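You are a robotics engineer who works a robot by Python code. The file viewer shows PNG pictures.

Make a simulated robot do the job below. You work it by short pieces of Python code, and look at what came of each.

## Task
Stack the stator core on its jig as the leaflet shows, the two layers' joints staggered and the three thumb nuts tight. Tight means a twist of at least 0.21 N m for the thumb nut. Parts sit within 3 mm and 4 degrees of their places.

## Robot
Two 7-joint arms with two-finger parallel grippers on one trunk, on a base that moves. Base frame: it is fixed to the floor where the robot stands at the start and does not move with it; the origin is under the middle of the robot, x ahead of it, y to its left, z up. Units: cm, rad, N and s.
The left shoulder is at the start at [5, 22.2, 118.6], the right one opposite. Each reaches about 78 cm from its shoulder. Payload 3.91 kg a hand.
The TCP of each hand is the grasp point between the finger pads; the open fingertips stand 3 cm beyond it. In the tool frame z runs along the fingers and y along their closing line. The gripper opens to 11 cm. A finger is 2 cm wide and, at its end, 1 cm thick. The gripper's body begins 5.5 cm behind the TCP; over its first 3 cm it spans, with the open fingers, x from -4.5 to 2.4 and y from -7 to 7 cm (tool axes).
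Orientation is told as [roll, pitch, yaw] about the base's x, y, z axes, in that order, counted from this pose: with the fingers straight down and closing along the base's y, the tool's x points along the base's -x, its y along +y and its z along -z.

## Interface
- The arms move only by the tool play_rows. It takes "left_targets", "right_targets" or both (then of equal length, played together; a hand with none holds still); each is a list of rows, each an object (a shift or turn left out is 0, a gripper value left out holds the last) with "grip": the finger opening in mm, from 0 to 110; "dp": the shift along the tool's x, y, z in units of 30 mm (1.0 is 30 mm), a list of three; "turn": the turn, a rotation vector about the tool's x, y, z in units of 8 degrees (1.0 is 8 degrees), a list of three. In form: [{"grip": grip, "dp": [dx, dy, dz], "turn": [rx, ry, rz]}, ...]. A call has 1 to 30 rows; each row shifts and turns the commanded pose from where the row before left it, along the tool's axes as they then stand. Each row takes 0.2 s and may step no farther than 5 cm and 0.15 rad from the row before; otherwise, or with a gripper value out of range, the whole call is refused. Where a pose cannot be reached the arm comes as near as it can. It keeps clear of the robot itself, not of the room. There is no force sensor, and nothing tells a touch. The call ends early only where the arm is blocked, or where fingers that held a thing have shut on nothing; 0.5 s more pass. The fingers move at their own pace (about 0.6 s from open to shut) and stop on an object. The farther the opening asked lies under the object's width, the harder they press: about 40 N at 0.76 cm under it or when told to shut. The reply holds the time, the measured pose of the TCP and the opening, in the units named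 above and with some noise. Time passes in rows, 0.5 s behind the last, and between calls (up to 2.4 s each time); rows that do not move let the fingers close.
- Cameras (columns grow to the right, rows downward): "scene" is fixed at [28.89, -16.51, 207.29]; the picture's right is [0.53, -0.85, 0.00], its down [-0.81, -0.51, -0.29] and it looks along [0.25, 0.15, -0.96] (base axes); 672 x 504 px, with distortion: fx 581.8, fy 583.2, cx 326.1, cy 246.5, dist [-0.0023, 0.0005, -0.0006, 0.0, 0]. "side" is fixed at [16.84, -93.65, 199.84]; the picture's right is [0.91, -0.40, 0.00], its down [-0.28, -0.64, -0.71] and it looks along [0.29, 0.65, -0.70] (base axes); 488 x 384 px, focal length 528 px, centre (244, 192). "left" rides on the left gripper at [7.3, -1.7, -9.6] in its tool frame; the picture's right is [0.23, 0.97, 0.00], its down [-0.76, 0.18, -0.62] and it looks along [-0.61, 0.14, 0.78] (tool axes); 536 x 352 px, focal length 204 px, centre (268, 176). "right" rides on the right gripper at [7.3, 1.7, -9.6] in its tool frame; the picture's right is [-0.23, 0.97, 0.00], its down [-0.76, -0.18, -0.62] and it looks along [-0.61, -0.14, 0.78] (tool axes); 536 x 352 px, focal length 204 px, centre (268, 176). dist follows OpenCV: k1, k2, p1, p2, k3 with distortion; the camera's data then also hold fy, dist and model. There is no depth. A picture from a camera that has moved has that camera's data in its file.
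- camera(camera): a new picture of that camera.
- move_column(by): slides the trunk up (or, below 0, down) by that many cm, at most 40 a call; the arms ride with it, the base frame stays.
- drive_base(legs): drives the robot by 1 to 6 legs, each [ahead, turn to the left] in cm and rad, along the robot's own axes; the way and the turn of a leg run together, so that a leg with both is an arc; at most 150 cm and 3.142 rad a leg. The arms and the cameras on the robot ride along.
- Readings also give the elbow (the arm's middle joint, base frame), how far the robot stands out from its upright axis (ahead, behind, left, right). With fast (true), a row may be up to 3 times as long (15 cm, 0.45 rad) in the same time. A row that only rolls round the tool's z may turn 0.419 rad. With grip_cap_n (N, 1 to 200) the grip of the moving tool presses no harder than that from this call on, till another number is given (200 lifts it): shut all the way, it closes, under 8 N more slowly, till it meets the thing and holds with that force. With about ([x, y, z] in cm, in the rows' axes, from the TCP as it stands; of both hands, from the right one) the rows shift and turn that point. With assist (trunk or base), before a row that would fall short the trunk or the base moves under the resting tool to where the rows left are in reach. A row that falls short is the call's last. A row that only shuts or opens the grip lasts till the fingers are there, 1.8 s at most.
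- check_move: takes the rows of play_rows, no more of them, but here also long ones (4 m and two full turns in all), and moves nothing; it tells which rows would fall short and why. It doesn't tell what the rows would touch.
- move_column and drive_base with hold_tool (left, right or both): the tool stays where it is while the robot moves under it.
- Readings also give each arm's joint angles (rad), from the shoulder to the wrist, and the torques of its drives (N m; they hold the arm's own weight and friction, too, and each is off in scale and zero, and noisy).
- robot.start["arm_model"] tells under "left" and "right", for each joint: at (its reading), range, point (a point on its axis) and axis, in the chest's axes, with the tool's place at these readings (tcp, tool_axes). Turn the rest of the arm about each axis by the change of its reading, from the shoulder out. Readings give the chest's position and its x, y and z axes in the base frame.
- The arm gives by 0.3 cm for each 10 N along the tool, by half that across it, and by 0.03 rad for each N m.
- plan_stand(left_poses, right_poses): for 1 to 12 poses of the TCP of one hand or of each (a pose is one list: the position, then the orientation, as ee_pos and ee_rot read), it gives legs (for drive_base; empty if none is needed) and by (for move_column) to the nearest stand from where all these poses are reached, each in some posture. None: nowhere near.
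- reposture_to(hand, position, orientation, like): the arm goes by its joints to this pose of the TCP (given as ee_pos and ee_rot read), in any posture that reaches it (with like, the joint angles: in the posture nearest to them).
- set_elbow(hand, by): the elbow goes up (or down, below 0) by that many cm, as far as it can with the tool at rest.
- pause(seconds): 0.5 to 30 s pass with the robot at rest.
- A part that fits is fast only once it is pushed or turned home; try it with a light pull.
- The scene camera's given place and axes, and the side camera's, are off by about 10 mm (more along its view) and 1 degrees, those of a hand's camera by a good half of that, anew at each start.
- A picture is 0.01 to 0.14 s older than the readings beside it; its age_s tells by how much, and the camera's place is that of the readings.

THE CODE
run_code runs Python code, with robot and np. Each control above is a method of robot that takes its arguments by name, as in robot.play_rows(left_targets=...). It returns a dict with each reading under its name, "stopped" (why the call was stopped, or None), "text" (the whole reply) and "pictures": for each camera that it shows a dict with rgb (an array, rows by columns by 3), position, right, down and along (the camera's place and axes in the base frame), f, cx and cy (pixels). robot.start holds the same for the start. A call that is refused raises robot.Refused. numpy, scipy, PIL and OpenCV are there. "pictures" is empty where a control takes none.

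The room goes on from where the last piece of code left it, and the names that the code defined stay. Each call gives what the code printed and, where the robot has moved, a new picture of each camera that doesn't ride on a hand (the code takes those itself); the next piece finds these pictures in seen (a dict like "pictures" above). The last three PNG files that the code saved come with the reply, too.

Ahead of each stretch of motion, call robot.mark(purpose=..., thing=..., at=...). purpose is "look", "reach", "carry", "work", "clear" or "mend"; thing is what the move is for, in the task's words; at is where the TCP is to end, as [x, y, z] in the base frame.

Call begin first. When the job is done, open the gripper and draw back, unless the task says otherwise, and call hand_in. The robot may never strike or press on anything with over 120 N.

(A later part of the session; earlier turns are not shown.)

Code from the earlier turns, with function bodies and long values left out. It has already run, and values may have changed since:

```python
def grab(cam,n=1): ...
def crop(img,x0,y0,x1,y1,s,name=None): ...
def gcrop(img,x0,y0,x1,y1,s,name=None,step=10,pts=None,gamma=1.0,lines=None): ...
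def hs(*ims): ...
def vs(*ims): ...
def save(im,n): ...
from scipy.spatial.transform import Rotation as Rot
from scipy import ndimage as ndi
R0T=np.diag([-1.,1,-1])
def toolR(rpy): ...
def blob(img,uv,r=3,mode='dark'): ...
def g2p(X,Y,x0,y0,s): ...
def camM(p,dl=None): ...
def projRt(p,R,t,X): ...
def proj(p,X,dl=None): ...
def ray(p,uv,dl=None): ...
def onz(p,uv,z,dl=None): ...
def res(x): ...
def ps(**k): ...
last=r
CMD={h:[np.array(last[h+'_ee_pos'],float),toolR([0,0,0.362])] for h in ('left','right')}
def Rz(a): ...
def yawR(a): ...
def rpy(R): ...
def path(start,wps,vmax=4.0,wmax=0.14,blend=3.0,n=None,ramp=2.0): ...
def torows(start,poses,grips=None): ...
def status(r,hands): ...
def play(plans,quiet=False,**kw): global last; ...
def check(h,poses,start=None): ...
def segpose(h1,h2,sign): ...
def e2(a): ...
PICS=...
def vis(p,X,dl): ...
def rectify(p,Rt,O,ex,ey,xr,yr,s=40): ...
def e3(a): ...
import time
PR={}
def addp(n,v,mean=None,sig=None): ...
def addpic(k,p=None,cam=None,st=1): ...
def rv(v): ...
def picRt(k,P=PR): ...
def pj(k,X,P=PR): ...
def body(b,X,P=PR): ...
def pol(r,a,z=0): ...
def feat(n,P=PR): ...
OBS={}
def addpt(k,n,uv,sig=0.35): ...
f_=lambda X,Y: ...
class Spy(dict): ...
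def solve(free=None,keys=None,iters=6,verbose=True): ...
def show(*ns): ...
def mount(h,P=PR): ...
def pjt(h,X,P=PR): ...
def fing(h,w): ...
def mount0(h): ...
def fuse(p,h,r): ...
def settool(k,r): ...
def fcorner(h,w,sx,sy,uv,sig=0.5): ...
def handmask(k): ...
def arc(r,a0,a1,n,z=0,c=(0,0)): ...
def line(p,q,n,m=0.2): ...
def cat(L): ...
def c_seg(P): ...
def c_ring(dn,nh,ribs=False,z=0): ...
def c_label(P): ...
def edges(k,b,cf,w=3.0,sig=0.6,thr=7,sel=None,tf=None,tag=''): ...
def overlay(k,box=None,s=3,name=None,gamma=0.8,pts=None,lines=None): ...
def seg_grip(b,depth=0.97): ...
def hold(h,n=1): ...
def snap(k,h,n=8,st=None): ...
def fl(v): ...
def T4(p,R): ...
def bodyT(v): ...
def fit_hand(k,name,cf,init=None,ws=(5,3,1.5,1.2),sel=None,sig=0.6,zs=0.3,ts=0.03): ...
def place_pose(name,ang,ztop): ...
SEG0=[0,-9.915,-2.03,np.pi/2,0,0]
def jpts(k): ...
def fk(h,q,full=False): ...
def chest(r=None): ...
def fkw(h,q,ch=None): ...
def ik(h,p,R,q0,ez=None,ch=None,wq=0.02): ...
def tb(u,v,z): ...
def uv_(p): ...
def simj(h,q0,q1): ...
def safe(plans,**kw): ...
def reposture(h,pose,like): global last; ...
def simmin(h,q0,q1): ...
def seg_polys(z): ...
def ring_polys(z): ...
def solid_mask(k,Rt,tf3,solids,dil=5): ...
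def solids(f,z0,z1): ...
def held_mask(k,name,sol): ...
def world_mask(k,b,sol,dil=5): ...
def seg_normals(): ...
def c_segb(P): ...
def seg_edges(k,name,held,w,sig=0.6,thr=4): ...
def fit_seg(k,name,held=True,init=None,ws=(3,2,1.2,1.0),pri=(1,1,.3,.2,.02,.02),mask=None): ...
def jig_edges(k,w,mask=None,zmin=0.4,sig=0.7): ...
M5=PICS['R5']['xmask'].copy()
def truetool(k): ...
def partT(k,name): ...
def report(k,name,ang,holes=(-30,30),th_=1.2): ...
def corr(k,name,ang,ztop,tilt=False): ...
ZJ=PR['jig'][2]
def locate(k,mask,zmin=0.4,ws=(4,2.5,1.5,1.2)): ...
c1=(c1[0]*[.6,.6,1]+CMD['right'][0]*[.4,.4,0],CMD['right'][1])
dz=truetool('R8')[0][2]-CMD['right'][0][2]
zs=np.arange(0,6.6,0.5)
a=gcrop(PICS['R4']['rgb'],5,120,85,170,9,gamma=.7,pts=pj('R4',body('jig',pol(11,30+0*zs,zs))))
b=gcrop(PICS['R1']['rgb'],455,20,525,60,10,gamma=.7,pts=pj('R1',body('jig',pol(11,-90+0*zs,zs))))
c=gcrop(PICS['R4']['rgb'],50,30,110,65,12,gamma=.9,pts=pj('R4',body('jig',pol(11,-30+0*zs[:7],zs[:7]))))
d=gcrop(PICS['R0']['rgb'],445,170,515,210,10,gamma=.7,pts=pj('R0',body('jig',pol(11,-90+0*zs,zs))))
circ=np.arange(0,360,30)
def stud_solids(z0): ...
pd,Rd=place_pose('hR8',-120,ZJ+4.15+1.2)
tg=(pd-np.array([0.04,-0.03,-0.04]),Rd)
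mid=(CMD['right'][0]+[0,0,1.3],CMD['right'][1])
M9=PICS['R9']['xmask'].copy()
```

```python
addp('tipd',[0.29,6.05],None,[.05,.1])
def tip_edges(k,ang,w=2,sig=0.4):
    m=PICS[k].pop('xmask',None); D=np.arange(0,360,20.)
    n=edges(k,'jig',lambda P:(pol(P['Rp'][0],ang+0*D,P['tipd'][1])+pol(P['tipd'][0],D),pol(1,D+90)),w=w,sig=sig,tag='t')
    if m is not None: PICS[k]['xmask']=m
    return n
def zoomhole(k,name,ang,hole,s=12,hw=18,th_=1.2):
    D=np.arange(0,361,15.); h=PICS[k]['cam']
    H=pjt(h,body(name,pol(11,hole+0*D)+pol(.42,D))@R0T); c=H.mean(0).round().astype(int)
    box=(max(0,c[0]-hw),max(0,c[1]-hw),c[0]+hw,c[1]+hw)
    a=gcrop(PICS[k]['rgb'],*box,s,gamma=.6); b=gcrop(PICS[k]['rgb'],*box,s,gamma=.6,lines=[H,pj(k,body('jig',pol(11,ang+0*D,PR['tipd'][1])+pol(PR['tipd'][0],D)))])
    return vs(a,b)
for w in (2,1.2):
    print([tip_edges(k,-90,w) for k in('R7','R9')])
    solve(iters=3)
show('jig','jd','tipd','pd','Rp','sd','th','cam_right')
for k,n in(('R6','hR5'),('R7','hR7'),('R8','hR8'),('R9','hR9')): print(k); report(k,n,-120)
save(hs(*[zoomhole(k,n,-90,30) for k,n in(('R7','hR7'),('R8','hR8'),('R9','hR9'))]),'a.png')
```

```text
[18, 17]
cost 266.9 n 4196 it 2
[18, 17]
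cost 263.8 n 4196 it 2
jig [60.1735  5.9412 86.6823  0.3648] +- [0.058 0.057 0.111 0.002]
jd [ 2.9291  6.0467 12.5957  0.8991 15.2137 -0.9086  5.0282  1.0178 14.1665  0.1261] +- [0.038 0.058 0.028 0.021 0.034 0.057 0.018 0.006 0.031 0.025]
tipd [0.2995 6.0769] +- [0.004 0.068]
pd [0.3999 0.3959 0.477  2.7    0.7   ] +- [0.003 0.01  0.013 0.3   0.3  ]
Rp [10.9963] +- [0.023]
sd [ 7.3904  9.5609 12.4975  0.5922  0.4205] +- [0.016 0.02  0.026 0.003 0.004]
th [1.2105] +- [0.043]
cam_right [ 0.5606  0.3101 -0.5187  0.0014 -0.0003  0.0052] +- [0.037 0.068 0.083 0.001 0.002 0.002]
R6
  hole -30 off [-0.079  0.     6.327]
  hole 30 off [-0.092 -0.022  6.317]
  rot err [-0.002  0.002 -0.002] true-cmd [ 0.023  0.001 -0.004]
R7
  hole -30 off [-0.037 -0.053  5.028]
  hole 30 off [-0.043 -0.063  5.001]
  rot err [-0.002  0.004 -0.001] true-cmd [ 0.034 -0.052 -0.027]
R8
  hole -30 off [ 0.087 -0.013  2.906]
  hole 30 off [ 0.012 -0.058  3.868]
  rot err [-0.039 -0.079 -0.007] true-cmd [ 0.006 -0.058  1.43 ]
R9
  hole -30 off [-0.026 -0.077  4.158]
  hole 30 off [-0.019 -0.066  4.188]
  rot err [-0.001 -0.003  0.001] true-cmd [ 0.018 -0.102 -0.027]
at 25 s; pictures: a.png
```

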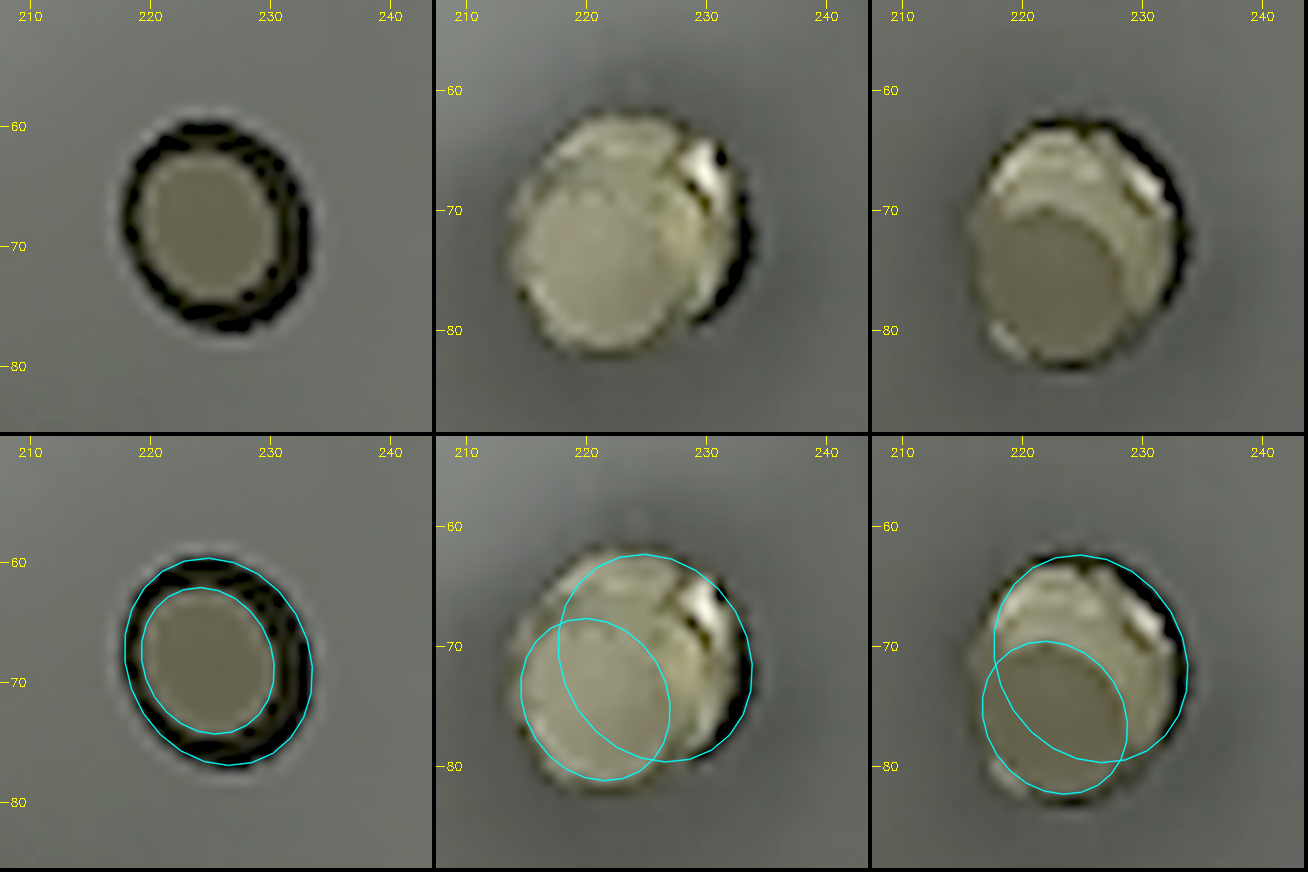

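```python
NP=[10]
def measure(h,name,ang,mask,stud=None,zmin=0.4,refit=True,holes=(-30,30),th_=1.2):
    k=h[0].upper()+str(NP[0]); NP[0]+=1; snap(k,h)
    locate(k,mask,zmin)
    if refit:
        ztop=(np.linalg.inv(bodyT(PR['jig']))@partT(k,name))[2,3]
        fit_seg(k,'h'+k,init=PR[name],mask=world_mask(k,'jig',stud_solids(ztop),3) if ztop<6.0 else None,pri=(1,1,.3,.2,.01,.1)); name='h'+k
    if stud is not None:
        for w in(2,1.2): tip_edges(k,stud,w); solve(['n_'+k],verbose=False)
    report(k,name,ang,holes,th_); return k,name
robot.mark(purpose="carry",thing="stator segment",at=fl(CMD['right'][0]-[0,0,4.2]))
c1=corr('R9','hR9',-120,PR['jig'][2]+3.68+1.2); c1=(c1[0],CMD['right'][1]); print(c1[0]-CMD['right'][0])
safe({'right':([(c1[0]+[0,0,dz],c1[1]) for dz in (0.45,0.25,0)],None)})
k,nm=measure('right','hR9',-120,M9,-90); save(zoomhole(k,nm,-90,30),'a.png')
```

```text
[-0.004  0.074 -0.493]
right t 25.6 pos [58.77, -3.89, 93.59] rot [0.001, -0.077, 2.991] err [ 0.   -0.09  0.  ] [-0.007 -0.001  0.003] w 5.13 
   q [1.196, 0.597, -1.395, 2.124, 1.356, -1.662, -1.136] tau [11.93, -0.06, 8.32, 1.88, 0.1, 0.27, 0.06] chest z 118.51
R10 [16, 31, 22, 10, 2] [ 0.068 -0.007  0.087  0.001 -0.    -0.001] [0.051 0.042 0.057 0.002 0.003 0.001]
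hR10 112 rms px 0.17 [-0.033  -9.9342 -2.0477  1.5642  0.0049  0.0801] [0.016 0.008 0.039 0.002 0.005 0.003]
  hole -30 off [ 0.015 -0.015  3.767]
  hole 30 off [ 0.015 -0.015  3.796]
  rot err [-0.004 -0.001  0.   ] true-cmd [ 0.039 -0.102  0.074]
at 26 s; pictures: scene, side, a.png
```

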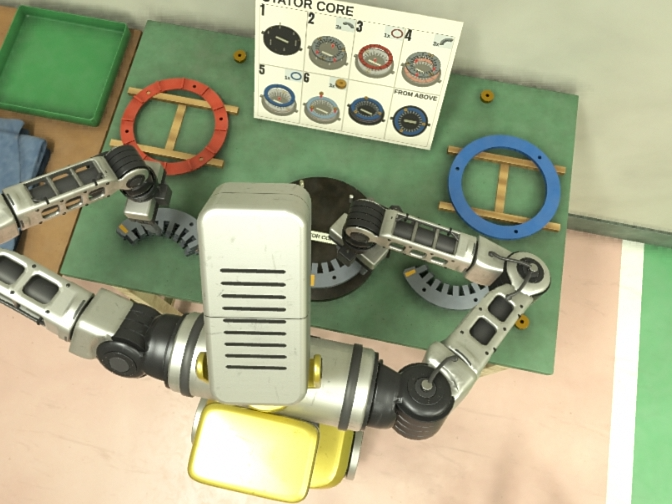

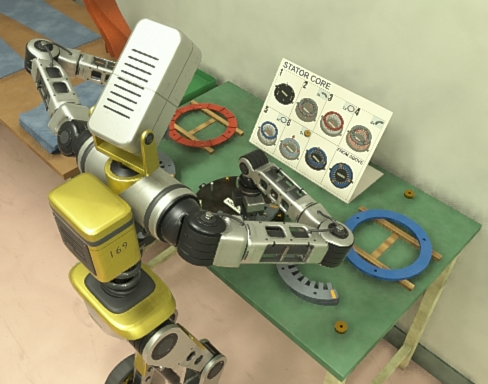

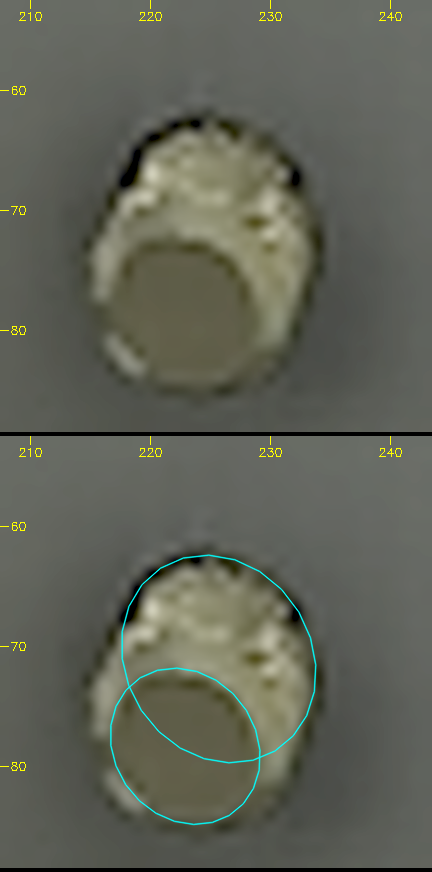

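```python
c1=(CMD['right'][0]+[-0.015,0.01,-0.35],CMD['right'][1])
safe({'right':([(c1[0]+[0,0,dz],c1[1]) for dz in (0.2,0)],None)})
k,nm=measure('right',nm,-120,M9,-90)
```

```text
right t 26.3 pos [58.72, -3.9, 93.33] rot [-0.002, -0.078, 2.99] err [-0.03 -0.11  0.09] [-0.003 -0.     0.001] w 5.13 
   q [1.192, 0.595, -1.4, 2.121, 1.349, -1.658, -1.134] tau [12.62, -0.34, 8.04, 2.39, 0.1, 0.27, 0.05] chest z 118.51
R11 [16, 32, 20, 10, 2] [ 0.08  -0.001  0.027 -0.    -0.    -0.   ] [0.05  0.041 0.057 0.002 0.003 0.001]
hR11 117 rms px 0.18 [-0.0306 -9.9313 -2.0406  1.5644  0.004   0.0796] [0.016 0.007 0.038 0.002 0.005 0.003]
  hole -30 off [0.024 0.007 3.483]
  hole 30 off [0.024 0.006 3.507]
  rot err [-0.004 -0.    -0.   ] true-cmd [ 0.055 -0.087  0.138]
at 26 s; pictures: scene, side
```

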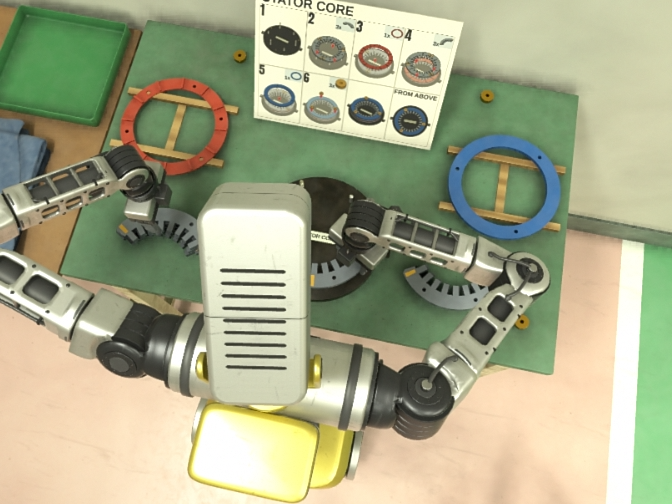

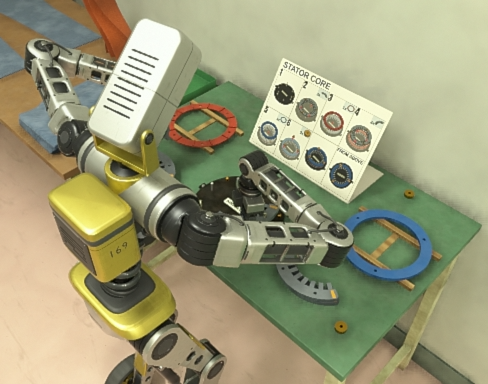

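```python
c1=(CMD['right'][0]+[-0.02,-0.012,-0.95],CMD['right'][1])
safe({'right':([(c1[0]+[0,0,dz],c1[1]) for dz in (0.55,0.25,0)],None)})
k,nm=measure('right',nm,-120,M9,-90)
```

```text
right t 27.2 pos [58.74, -3.95, 92.29] rot [-0.001, -0.077, 2.989] err [ 0.01 -0.15  0.  ] [-0.005 -0.001  0.001] w 5.13 
   q [1.175, 0.597, -1.414, 2.115, 1.323, -1.642, -1.145] tau [11.92, 0.46, 8.41, 2.28, 0.18, 0.28, 0.01] chest z 118.51
R12 [15, 35, 16, 10, 2] [ 0.009  0.048  0.043 -0.     0.    -0.003] [0.047 0.036 0.053 0.002 0.003 0.001]
hR12 115 rms px 0.15 [-0.0305 -9.9315 -2.0444  1.5643  0.0049  0.0805] [0.016 0.007 0.038 0.002 0.005 0.003]
  hole -30 off [-0.019  0.05   2.476]
  hole 30 off [-0.027  0.036  2.52 ]
  rot err [-0.006 -0.001 -0.002] true-cmd [ 0.015 -0.055  0.086]
at 27 s; pictures: scene, side
```

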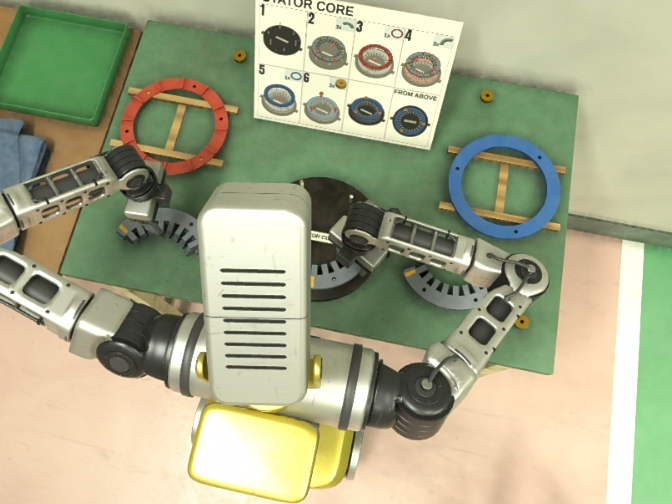

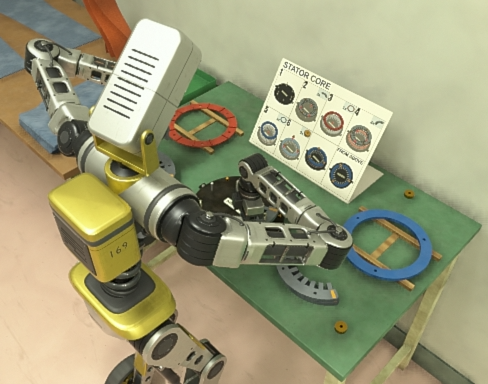

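```python
c1=(CMD['right'][0]+[0.025,-0.02,-2.65],CMD['right'][1])
safe({'right':(path(CMD['right'],[c1],vmax=0.9,ramp=1.2),None)})
k,nm=measure('right',nm,-120,M9,-90)
overlay(k,(0,0,340,230),4,'a.png',gamma=0.6);
```

```text
right t 28.5 pos [58.77, -3.83, 90.22] rot [-0.003, -0.077, 2.99] err [ 0.01 -0.01  0.58] [-0.003 -0.001  0.001] w 5.13 
   q [1.133, 0.597, -1.449, 2.087, 1.262, -1.602, -1.168] tau [10.27, -0.13, 5.42, 1.6, 0.0, 0.21, 0.11] chest z 118.64
R13 [11, 38, 17, 9, 4] [ 0.013 -0.006 -0.086 -0.001  0.     0.001] [0.033 0.025 0.043 0.002 0.002 0.001]
hR13 114 rms px 0.14 [-0.0313 -9.9283 -2.1507  1.5651  0.0014  0.0755] [0.015 0.007 0.04  0.002 0.005 0.003]
  hole -30 off [-0.008  0.027  0.083]
  hole 30 off [0.003 0.046 0.072]
  rot err [0.001 0.001 0.002] true-cmd [ 0.019 -0.039  0.454]
at 28 s; pictures: scene, side, a.png
```

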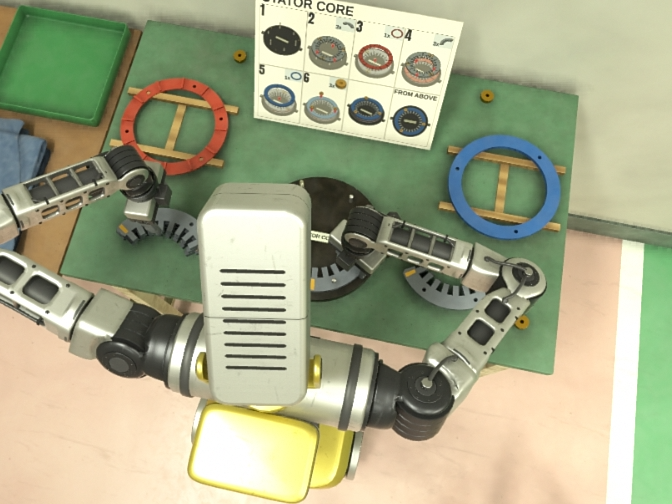

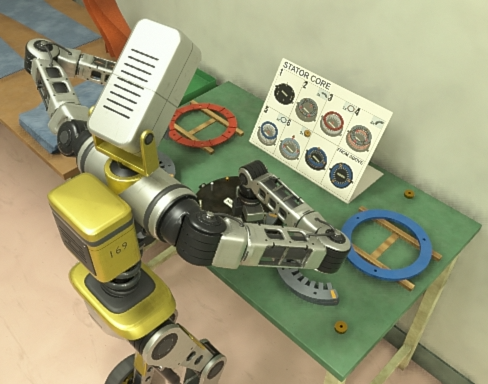

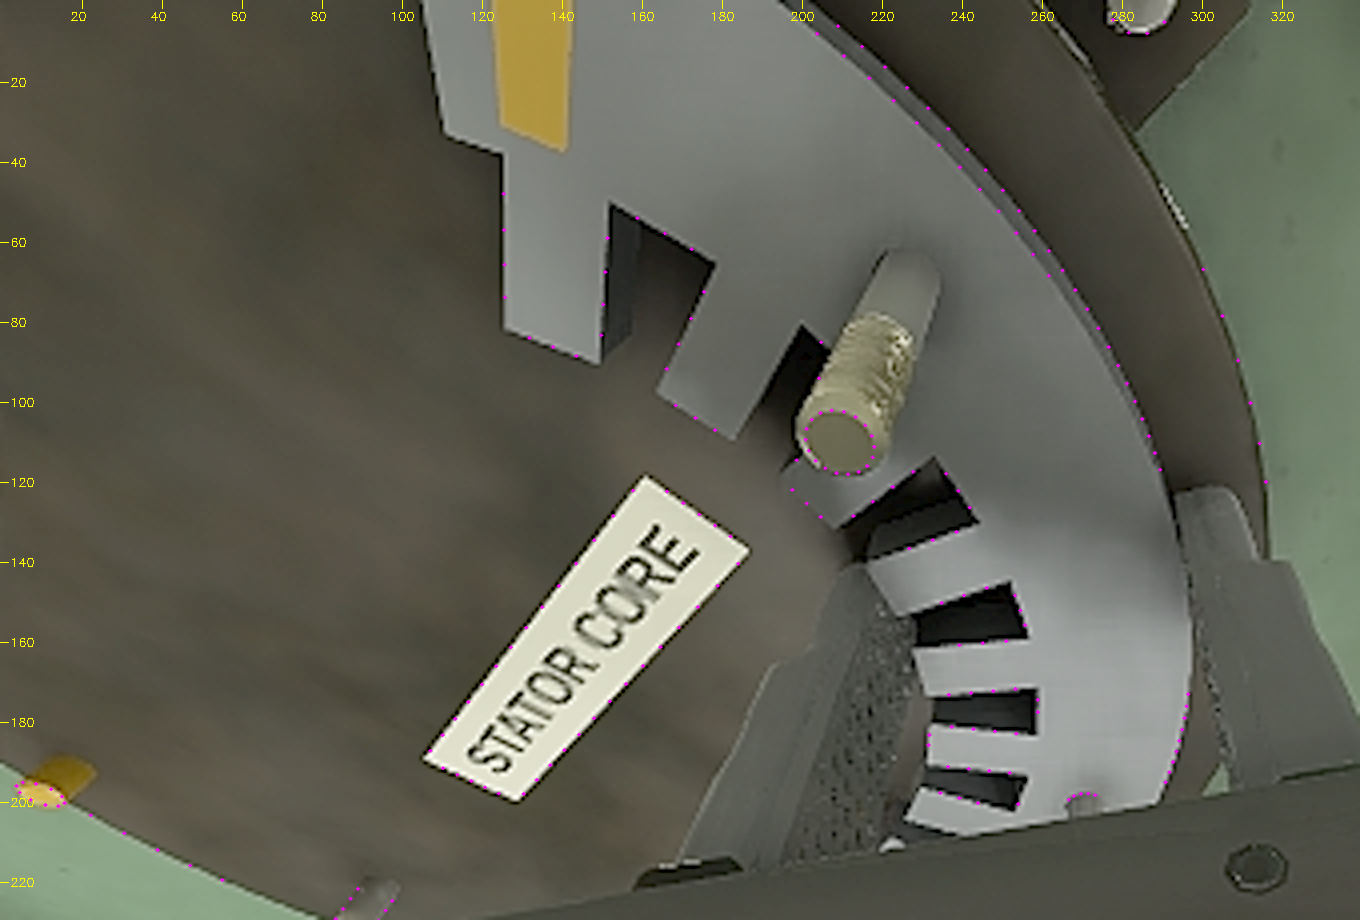

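```python
snap('S1','scene',12); PICS['S1']['st']=None
t0=time.time(); solve(iters=3); print(time.time()-t0)
show('jig','jd','tipd','sd','th','cam_right','SL1','SR1')
for k in('R10','R11','R12','R13'): print(k); report(k,'h'+k,-120)
def coarse_seg(k,b,init,mask=None,rng=1.0,arng=0.12):
    p=PICS[k]; G=np.sqrt(sum(ndi.gaussian_gradient_magnitude(p['F'][...,c],0.8)**2 for c in range(3))); G=np.minimum(G,30)
    m=handmask(k)
    if mask is not None: m=m|mask
    G[m>0]=G.mean(); X=c_seg(PR)[0]; best=(-1,None); g0=np.array(init[:2])+9.9*e2(init[3])
    for da in np.arange(-arng,arng+1e-6,0.015):
        a=init[3]+da; Y=(X-[9.9,0,0])@Rz(a).T+[g0[0],g0[1],init[2]]
        D=np.array([[dx,dy,0] for dx in np.arange(-rng,rng+.01,.1) for dy in np.arange(-rng,rng+.01,.1)])
        uv=pj(k,(Y[None]+D[:,None]).reshape(-1,3)); sc=ndi.map_coordinates(G,[uv[:,1],uv[:,0]],order=1,mode='constant',cval=G.mean()).reshape(len(D),-1).mean(1)
        j=sc.argmax()
        if sc[j]>best[0]: best=(sc[j],np.r_[g0+D[j,:2]-9.9*e2(a),init[2],a])
    return best[1]
v=PR['SR1']-[0,0,1.2,0]; v=coarse_seg('S1','SR2',v)
fit_seg('S1','SR2',held=False,init=v,ws=(1.5,1.2,1.0),pri=(1,1,.005,.2))
overlay('S1',(390,250,510,320),10,'a.png');
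print(seg_grip('SR1')[0],seg_grip('SR2')[0])
```

```text
cost 327.2 n 5041 it 2
1.2770864963531494
jig [60.1624  5.9356 86.6783  0.3648] +- [0.055 0.051 0.096 0.002]
jd [ 2.9356  6.0541 12.5931  0.9045 15.2166 -0.9016  5.0226  1.0156 14.1704  0.132 ] +- [0.036 0.056 0.028 0.018 0.033 0.055 0.015 0.004 0.03  0.02 ]
tipd [0.2953 6.0961] +- [0.002 0.052]
sd [ 7.3915  9.562  12.4969  0.5908  0.4207] +- [0.016 0.02  0.026 0.002 0.004]
th [1.2187] +- [0.029]
cam_right [ 0.5563  0.3116 -0.533   0.0014 -0.0001  0.0055] +- [0.034 0.062 0.074 0.001 0.001 0.002]
SL1 [36.3347 31.4234 88.3981  0.4299] +- [0.08  0.084 0.096 0.002]
SR1 [ 72.6018 -20.7357  88.3977  -2.7462] +- [0.072 0.068 0.096 0.002]
R10
  hole -30 off [ 0.014 -0.013  3.777]
  hole 30 off [ 0.014 -0.013  3.809]
  rot err [-0.005 -0.001  0.   ] true-cmd [ 0.017 -0.104  0.07 ]
R11
  hole -30 off [0.023 0.009 3.492]
  hole 30 off [0.023 0.008 3.518]
  rot err [-0.004 -0.001 -0.   ] true-cmd [ 0.033 -0.088  0.133]
R12
  hole -30 off [-0.019  0.052  2.484]
  hole 30 off [-0.027  0.038  2.531]
  rot err [-0.006 -0.002 -0.002] true-cmd [-0.007 -0.056  0.081]
R13
  hole -30 off [-0.009  0.028  0.09 ]
  hole 30 off [0.002 0.047 0.085]
  rot err [0.001 0.    0.002] true-cmd [-0.004 -0.041  0.45 ]
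SR2 82 rms px 0.31 [ 73.1204 -21.3709  87.1977  -2.7804] [0.023 0.035 0.005 0.004]
[ 63.429 -24.499  90.428] [ 63.824 -24.819  89.228]
at 28 s; pictures: a.png
```

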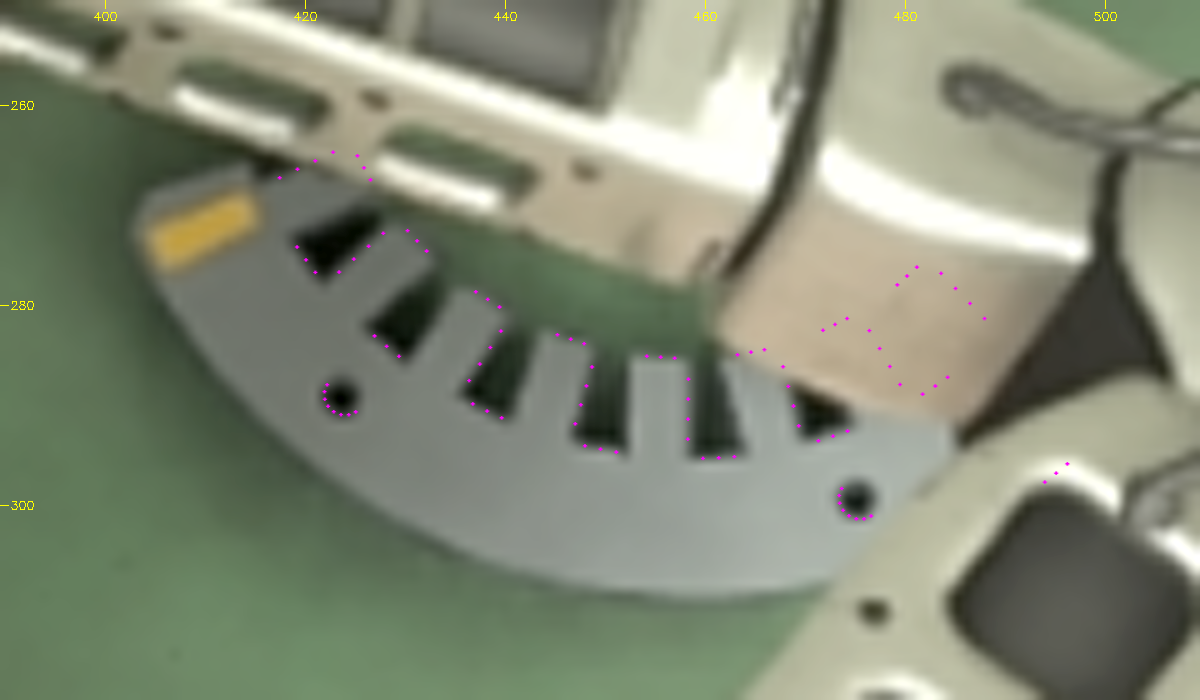

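```python
JA=PR['jig'][3]; JC=PR['jig'][:2].copy(); ZJ=PR['jig'][2]
def release_and_go(h,wps,open_=72,purpose_at=None,vmax=4.0,blend=4):
    poses=[(CMD[h][0]+[0,0,0.3],CMD[h][1])]
    pp=path(poses[-1],wps,vmax=vmax,blend=blend)
    return (poses+pp,[open_]+[None]*len(pp))
g=seg_grip('SR2'); p0,Rc=CMD['right']
robot.mark(purpose="clear",thing="stator segment",at=fl(np.r_[p0[:2],97]))
pl_=release_and_go('right',[(np.r_[p0[:2],98.5],yawR(rpy(Rc)[2]-0.1)),(np.r_[g[0][:2],97.5],g[1]),(g[0]+[0,0,4],g[1])])
print(check('right',pl_[0]))
safe({'right':(pl_[0][:1],pl_[1][:1])})
robot.mark(purpose="reach",thing="stator segment",at=fl(g[0]))
safe({'right':(pl_[0][1:],None)})
snap('R14','right'); NP[0]=15; OBS.pop(('S1','SR2','e'))
fit_seg('R14','SR2',held=False,init=PR['SR2'],ws=(4,2.5,1.5,1.0),pri=(1,1,.1,.2))
print(g[0],seg_grip('SR2')[0])
overlay('R14',(100,0,436,230),3,'a.png');
```

```text
every row is in reach
right t 29.1 pos [58.74, -3.8, 90.23] rot [-0.003, -0.075, 2.992] err [-0.02  0.02  0.29] [-0.003 -0.003  0.003] w 7.24 
   q [1.133, 0.597, -1.45, 2.091, 1.26, -1.602, -1.164] tau [9.08, 1.42, 4.75, 1.93, 0.23, -0.16, 0.11] chest z 118.62
right t 31.9 pos [63.98, -24.68, 93.18] rot [0.0, -0.004, 1.931] err [ 0.16  0.14 -0.05] [ 0.004  0.001 -0.001] w 7.25 
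   q [1.007, 1.412, -1.241, 2.342, 1.351, -1.464, -0.641] tau [5.65, 4.06, 5.49, 1.19, 0.0, -0.1, 0.11] chest z 118.62
SR2 149 rms px 0.12 [ 73.1509 -21.225   87.1388  -2.7788] [0.007 0.015 0.018 0.001]
[ 63.824 -24.819  89.228] [ 63.86  -24.688  89.169]
at 32 s; pictures: scene, side, a.png
```

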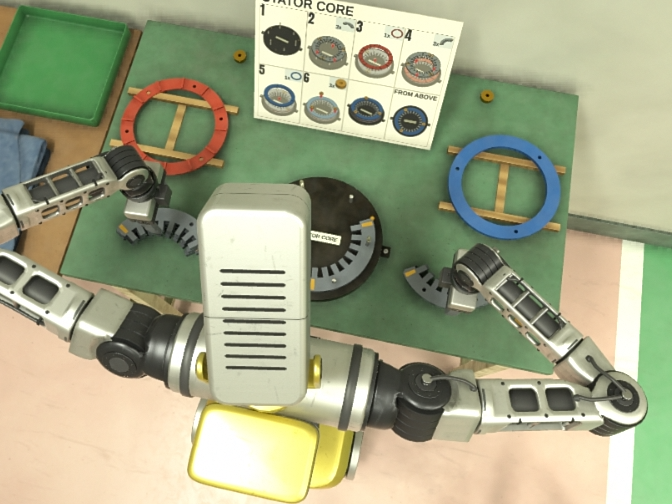

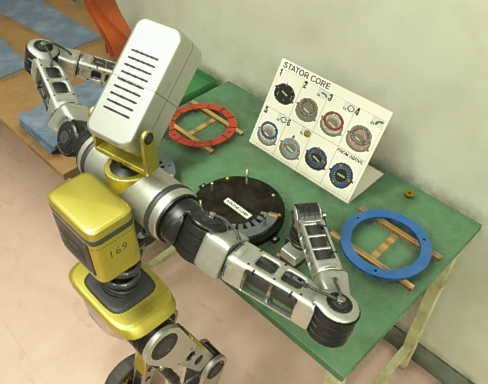

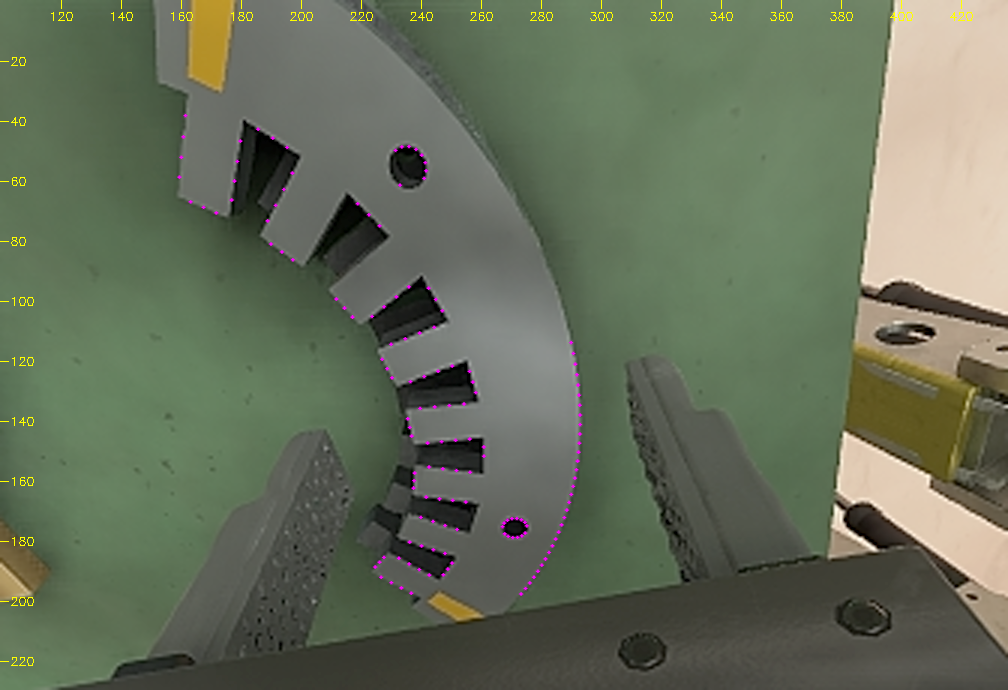

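```python
Z0=0.1  # plate top in the jig frame
PLACED=[('seg',-120,Z0+1.2)]
def placed_solids():
    out=[]
    for kind,a,z in PLACED:
        if kind=='seg': out+=[S@Rz(np.radians(a)).T for S in solids(seg_polys,z,z-1.2)]
        else: out+=solids(ring_polys,z,z-(0.8 if kind=='red' else 1.2))
    return out
def level(ang):
    return max([Z0]+[z for kind,a,z in PLACED if kind!='seg' or abs((ang-a+180)%360-180)<60])
def jig_edges(k,w,mask=None,zmin=0.4,sig=0.7):
    p=PICS[k]; base=mask if mask is not None else np.zeros(p['rgb'].shape[:2],np.uint8)
    cam=(np.linalg.inv(bodyT(PR['jig']))@np.r_[picRt(k)[1],1])[:3]
    R,t=picRt(k); front=lambda X,uv:((body('jig',X)-t)@R)[:,2]>2
    pm=world_mask(k,'jig',placed_solids())
    pins=[np.vstack([pol(.42,circ,0),pol(.42,circ,6.1 if i%2==0 else 2.95)])+pol(11,30+60*i) for i in range(6)]+[np.vstack([pol(.42,circ,0),pol(.42,circ,.9)])+pol(12.6,60+120*i) for i in range(3)]
    p['xmask']=base|pm|world_mask(k,'jig',pins)
    a=np.arange(0,360,3.); a=a[((cam-pol(PR['jd'][8],a))*pol(1,a)).sum(1)<0]; a=a[np.abs((a%180)-90)>9]
    n=[edges(k,'jig',lambda P:(pol(P['jd'][8],a),pol(1,a+90)),w=w,sig=1.3*sig,tag='p',sel=front),edges(k,'jig',c_label,w=w,sig=0.7*sig,sel=front,thr=20)]
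    p['xmask']=base
    A=[];D=[];Z=[]
    for i in range(6):
        c=pol(11,30+60*i)[0]; d=(cam-c)[:2]; L=np.linalg.norm(d)
        if L<1.5: continue
        b=np.degrees(np.arctan2(d[1],d[0])); o=np.degrees(np.arccos(0.4/L))
        for z in np.arange(level(30+60*i)+0.3,5.6 if i%2==0 else 2.7,0.3):
            for s_ in(-1,1): A.append(30+60*i); D.append(b+s_*o); Z.append(z)
    A,D,Z=map(np.array,(A,D,Z))
    n.append(edges(k,'jig',lambda P:(pol(P['Rp'][0],A,Z)+pol(P['pd'][0],D),np.tile([0,0,1.],(len(A),1))),w=min(w,2),sig=sig,tag='s',sel=front))
    p['xmask']=base|pm
    A2=np.repeat([60,180,300],10); D2=np.tile(np.arange(0,360,36.),3)
    n.append(edges(k,'jig',lambda P:(pol(P['jd'][2],A2,P['jd'][3])+pol(P['pd'][1],D2),pol(1,D2+90)),w=min(w,2),sig=sig,tag='g',sel=front))
    A3=np.repeat([90,270],12); D3=np.tile(np.arange(0,360,30.),2)
    p['xmask']=base|pm|world_mask(k,'jig',[np.vstack([pol(14.2,np.arange(a_,a_+21,5)),[0,0,0]]) for a_ in range(0,360,20)],3)
    n.append(edges(k,'jig',lambda P:(pol(P['jd'][4],A3,P['jd'][5])+pol(P['pd'][2],D3),pol(1,D3+90)),w=min(w,2),sig=1.5*sig,tag='o',sel=front))
    p['xmask']=base
    return n
def pick_and_hover(h,b,ang,zc=98.0,thing="stator segment",other=None):
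    g=seg_grip(b); robot.mark(purpose="reach",thing=thing,at=fl(g[0]))
    pp=path(CMD[h],[g],vmax=2.5)
    r=safe({h:(pp+[pp[-1]]*2,[None]*(len(pp)+1)+[0])})
    assert 5.0<r[h+'_grip_width']<5.3
    k=h[0].upper()+str(NP[0]); NP[0]+=1; snap(k,h); nm='h'+k; fit_seg(k,nm,init=SEG0,ws=(5,3,2,1.2,1.0),pri=(1,1,.3,.2,.01,.02)); M=PICS[k]['xmask'].copy()
    hv=place_pose(nm,ang,PR['jig'][2]+6.5+1.2); hv=(hv[0],yawR(rpy(hv[1])[2])); p0,Rc=CMD[h]
    robot.mark(purpose="carry",thing=thing,at=fl(hv[0]-[0,0,6.5-level(ang)]))
    pp=path(CMD[h],[(np.r_[p0[:2],zc],Rc),(np.r_[hv[0][:2],zc],hv[1]),hv],vmax=3.5,blend=4,ramp=3)
    plans={h:(pp,None)}
    if other: plans.update(other)
    r=safe(plans)
    k,nm=measure(h,nm,ang,M); return k,nm,PICS[k]['xmask'].copy()
k,nm,M=pick_and_hover('right','SR2',120)
overlay(k,(0,0,400,230),3.5,'a.png',gamma=0.6);
```

```text
right t 34.3 pos [63.95, -24.79, 89.12] rot [0.0, -0.004, 1.931] err [ 0.09 -0.1  -0.05] [ 0.004  0.001 -0.003] w 5.15 
   q [0.92, 1.381, -1.299, 2.292, 1.236, -1.374, -0.639] tau [5.72, 4.55, 5.13, 1.44, -0.03, 0.0, 0.03] chest z 118.62
hR15 104 rms px 0.18 [ 0.0194 -9.926  -1.9742  1.574  -0.0025  0.0015] [0.016 0.009 0.045 0.002 0.006 0.003]
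right t 38.4 pos [52.64, 12.14, 96.32] rot [0.001, 0.004, 0.881] err [ 0.17 -0.06 -0.06] [-0.002  0.003 -0.004] w 5.15 
   q [1.347, -0.021, -1.475, 1.71, 1.363, -1.698, 1.189] tau [13.64, -2.27, 9.37, 1.45, 0.07, -0.15, 0.07] chest z 118.52
R16 [23, 28, 34, 0, 3] [-0.042  0.119 -0.077  0.001  0.002  0.005] [0.042 0.066 0.046 0.002 0.002 0.002]
hR16 108 rms px 0.2 [ 0.0113 -9.9253 -1.9606  1.5729 -0.0036  0.0018] [0.015 0.009 0.045 0.002 0.005 0.003]
  hole -30 off [0.026 0.076 6.343]
  hole 30 off [0.03  0.07  6.418]
  rot err [-0.004  0.005  0.001] true-cmd [ 0.012  0.093 -0.123]
at 38 s; pictures: scene, side, a.png
```

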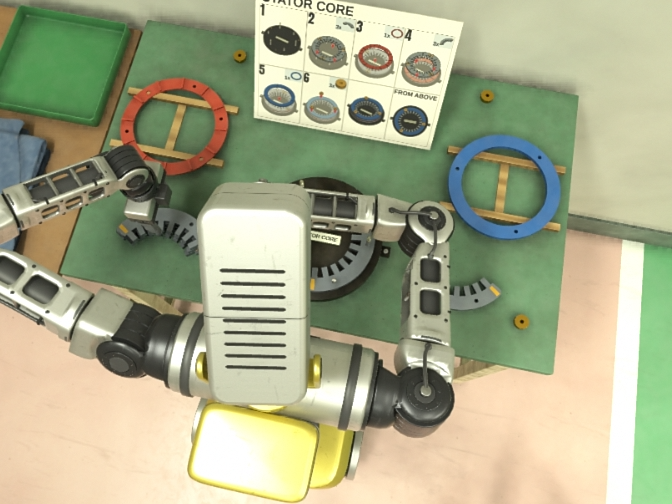

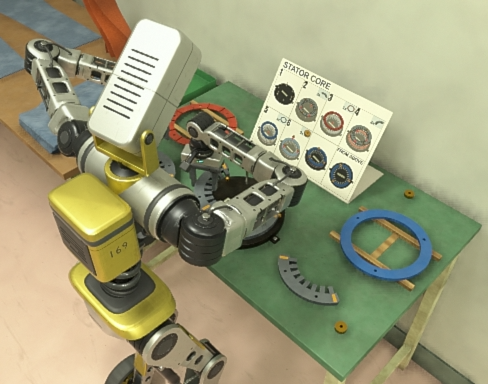

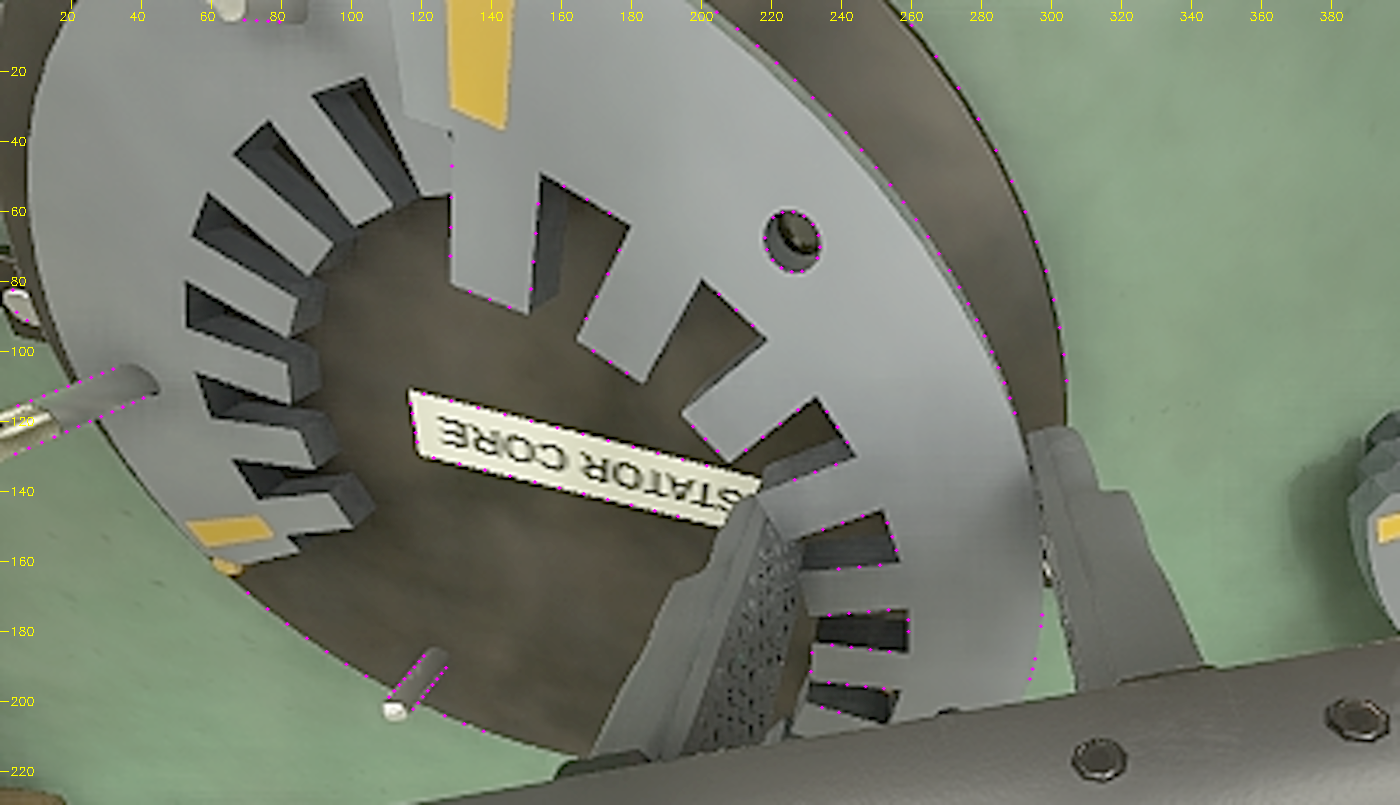

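```python
def offs(k,name,ang,holes=(-30,30),th_=1.2):
    T=np.linalg.inv(bodyT(PR['jig']))@partT(k,name)
    return np.array([(T@np.r_[pol(PR['Rp'][0],a,-th_)[0],1])[:3]-pol(PR['Rp'][0],a+ang)[0] for a in holes])
def lower(h,k,nm,ang,zb,gain=0.85,tilt=False,th_=1.2,vmax=0.9):
    c=corr(k,nm,ang,PR['jig'][2]+zb+th_,tilt); p0,Rc=CMD[h]
    p=np.r_[p0[:2]+gain*(c[0][:2]-p0[:2]),c[0][2]]; R=rv(gain*Rot.from_matrix(c[1]@Rc.T).as_rotvec())@Rc
    dz=p0[2]-p[2]; first=(p+[0,0,dz-min(0.1,dz/3)],R)
    return safe({h:([first]+path(first,[(p,R)],vmax=vmax,ramp=1.2),None)})
def step(h,k,nm,ang,zb,M,stud=None,**kw):
    lower(h,k,nm,ang,zb,**kw); k,nm=measure(h,nm,ang,M,stud)
    o=offs(k,nm,ang); ok=o[:,2].max()<zb+0.22
    print('  ->',zb,'OK' if ok else 'BLOCKED'); return k,nm,ok,o
k,nm,ok,o=step('right',k,nm,120,5.55,M,gain=0.7)
if ok: k,nm,ok,o=step('right',k,nm,120,4.12,M,150)
if ok: k,nm,ok,o=step('right',k,nm,120,3.45,M,150,gain=1.0)
if ok: k,nm,ok,o=step('right',k,nm,120,2.5,M,150,gain=0.7)
overlay(k,(0,0,400,230),3.5,'a.png',gamma=0.6);
```

```text
right t 39.3 pos [52.51, 12.27, 95.46] rot [0.001, 0.002, 0.881] err [ 0.04  0.13 -0.09] [-0.001  0.002 -0.004] w 5.15 
   q [1.333, -0.017, -1.491, 1.705, 1.347, -1.684, 1.183] tau [12.94, -1.43, 9.15, 1.72, -0.02, -0.13, 0.05] chest z 118.52
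R17 [22, 28, 37, 0, 0] [ 0.016 -0.057  0.059 -0.     0.001  0.   ] [0.041 0.065 0.044 0.002 0.002 0.002]
hR17 108 rms px 0.2 [ 0.0087 -9.9256 -1.9648  1.5725 -0.0037  0.0047] [0.015 0.009 0.045 0.002 0.005 0.003]
  hole -30 off [ 0.065 -0.076  5.594]
  hole 30 off [ 0.038 -0.028  5.684]
  rot err [-0.006  0.006 -0.005] true-cmd [ 0.076  0.041 -0.029]
  -> 5.55 OK
right t 40.4 pos [52.4, 12.15, 94.01] rot [-0.002, 0.001, 0.889] err [-0.01 -0.02 -0.02] [-0.002 -0.001 -0.   ] w 5.15 
   q [1.309, -0.017, -1.518, 1.698, 1.316, -1.662, 1.173] tau [13.46, -1.22, 8.88, 1.92, -0.19, -0.16, 0.07] chest z 118.52
R18 [18, 26, 23, 0, 0] [ 0.099  0.036  0.064  0.    -0.001  0.002] [0.04  0.064 0.043 0.003 0.002 0.002]
hR18 95 rms px 0.12 [ 0.0067 -9.9277 -1.9675  1.5718 -0.004   0.0059] [0.016 0.009 0.053 0.002 0.006 0.004]
  hole -30 off [ 0.036 -0.013  4.144]
  hole 30 off [ 0.054 -0.042  4.224]
  rot err [-0.009  0.003  0.003] true-cmd [0.099 0.038 0.038]
  -> 4.12 OK
right t 41.4 pos [52.5, 12.14, 93.48] rot [-0.002, 0.006, 0.89] err [ 0.14 -0.04  0.18] [-0.006  0.002  0.004] w 5.15 
   q [1.3, -0.019, -1.525, 1.689, 1.312, -1.655, 1.164] tau [11.12, -2.3, 7.23, 1.73, -0.15, 0.12, 0.12] chest z 118.53
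R19 [19, 26, 19, 0, 0] [ 0.024 -0.018  0.012  0.     0.001  0.001] [0.038 0.063 0.041 0.003 0.002 0.002]
hR19 115 rms px 0.18 [-0.0066 -9.9307 -2.0092  1.5668 -0.0009  0.0586] [0.015 0.008 0.04  0.002 0.005 0.003]
  hole -30 off [-0.043 -0.083  3.19 ]
  hole 30 off [-0.026 -0.064  3.923]
  rot err [-0.034  0.057 -0.001] true-cmd [ 0.131 -0.009  0.154]
  -> 3.45 BLOCKED
at 41 s; pictures: scene, side, a.png
```

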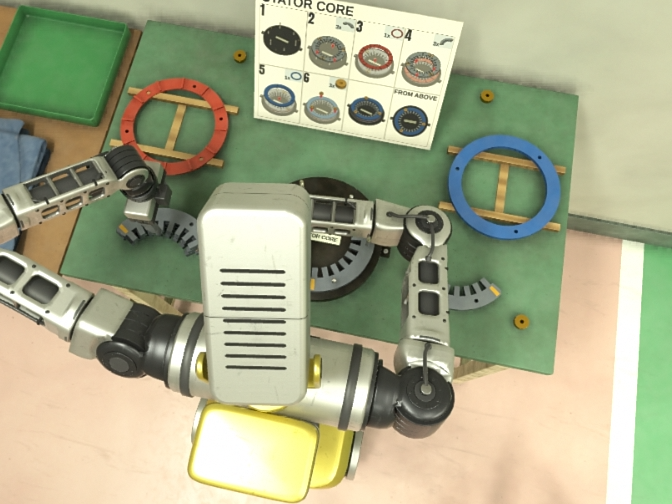

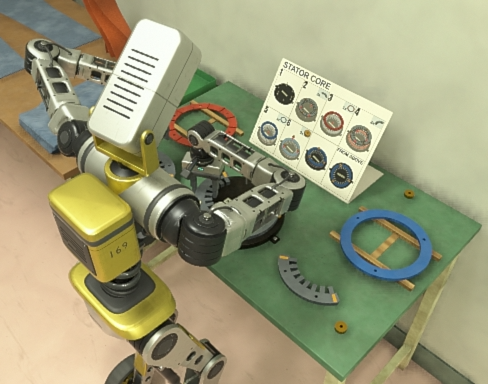

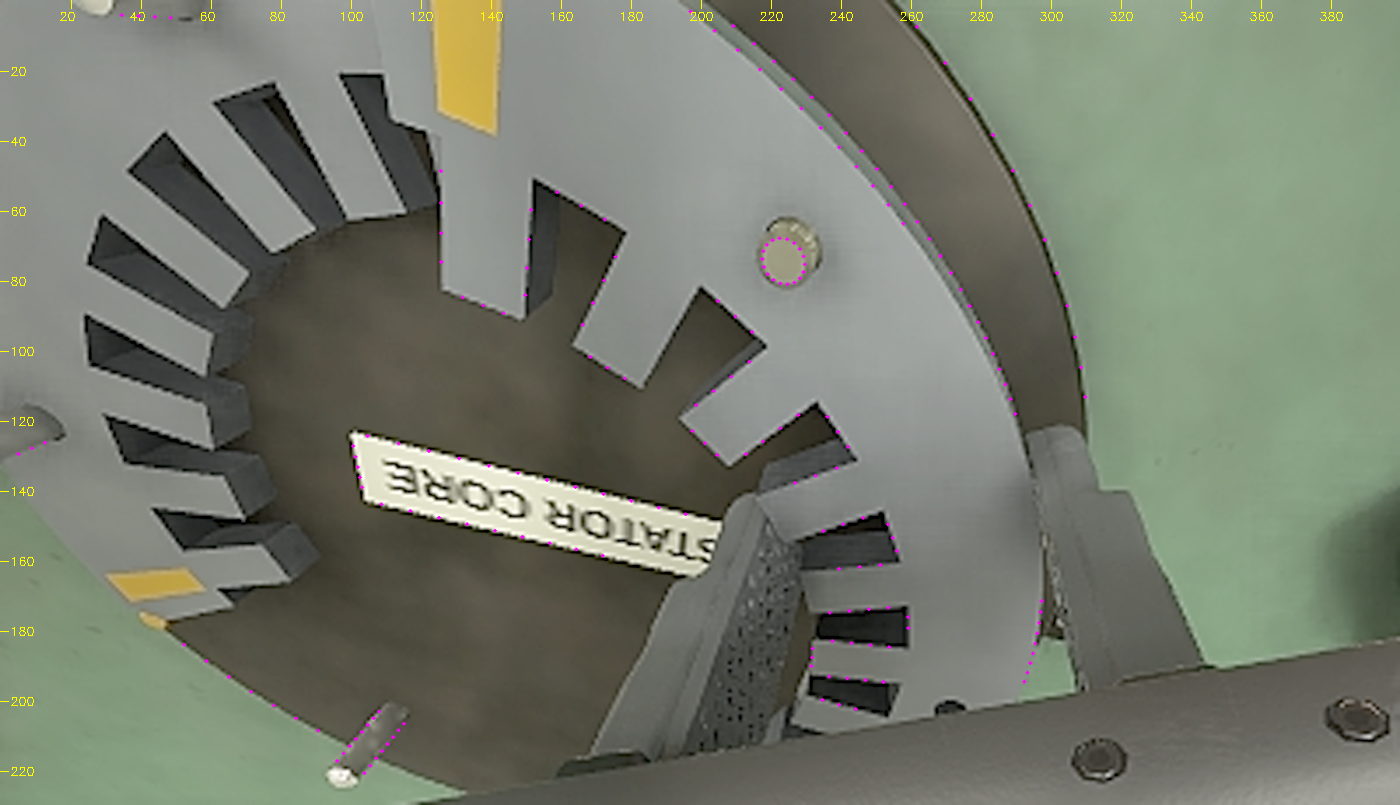

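```python
robot.mark(purpose="mend",thing="stator segment",at=fl(CMD['right'][0]+[0,0,0.5]))
c=corr(k,nm,120,PR['jig'][2]+4.0+1.2,True); c=(c[0]+[0,0,0.12],c[1]); print(c[0]-CMD['right'][0])
safe({'right':(path(CMD['right'],[c],n=3,ramp=1),None)})
k,nm=measure('right',nm,120,PICS[k]['xmask'],150); M=PICS[k]['xmask'].copy()
save(zoomhole(k,nm,150,30),'a.png')
```

```text
[-0.127 -0.087  0.561]
right t 42.2 pos [52.33, 11.9, 93.74] rot [0.002, -0.063, 0.889] err [ 0.1  -0.19 -0.12] [-0.002  0.003  0.003] w 5.11 
   q [1.306, 0.007, -1.531, 1.759, 1.258, -1.632, 1.208] tau [13.05, -1.74, 9.68, 1.97, -0.16, 0.05, 0.07] chest z 118.52
R20 [15, 27, 17, 0, 0] [ 0.035  0.047  0.008 -0.     0.001  0.002] [0.04  0.064 0.046 0.003 0.002 0.002]
hR20 115 rms px 0.12 [-0.001  -9.9319 -2.0424  1.5668  0.0021  0.066 ] [0.015 0.008 0.039 0.002 0.005 0.003]
  hole -30 off [-0.011 -0.08   3.812]
  hole 30 off [-0.023 -0.059  3.887]
  rot err [ 0.001  0.009 -0.002] true-cmd [ 0.148 -0.085 -0.11 ]
at 42 s; pictures: scene, side, a.png
```

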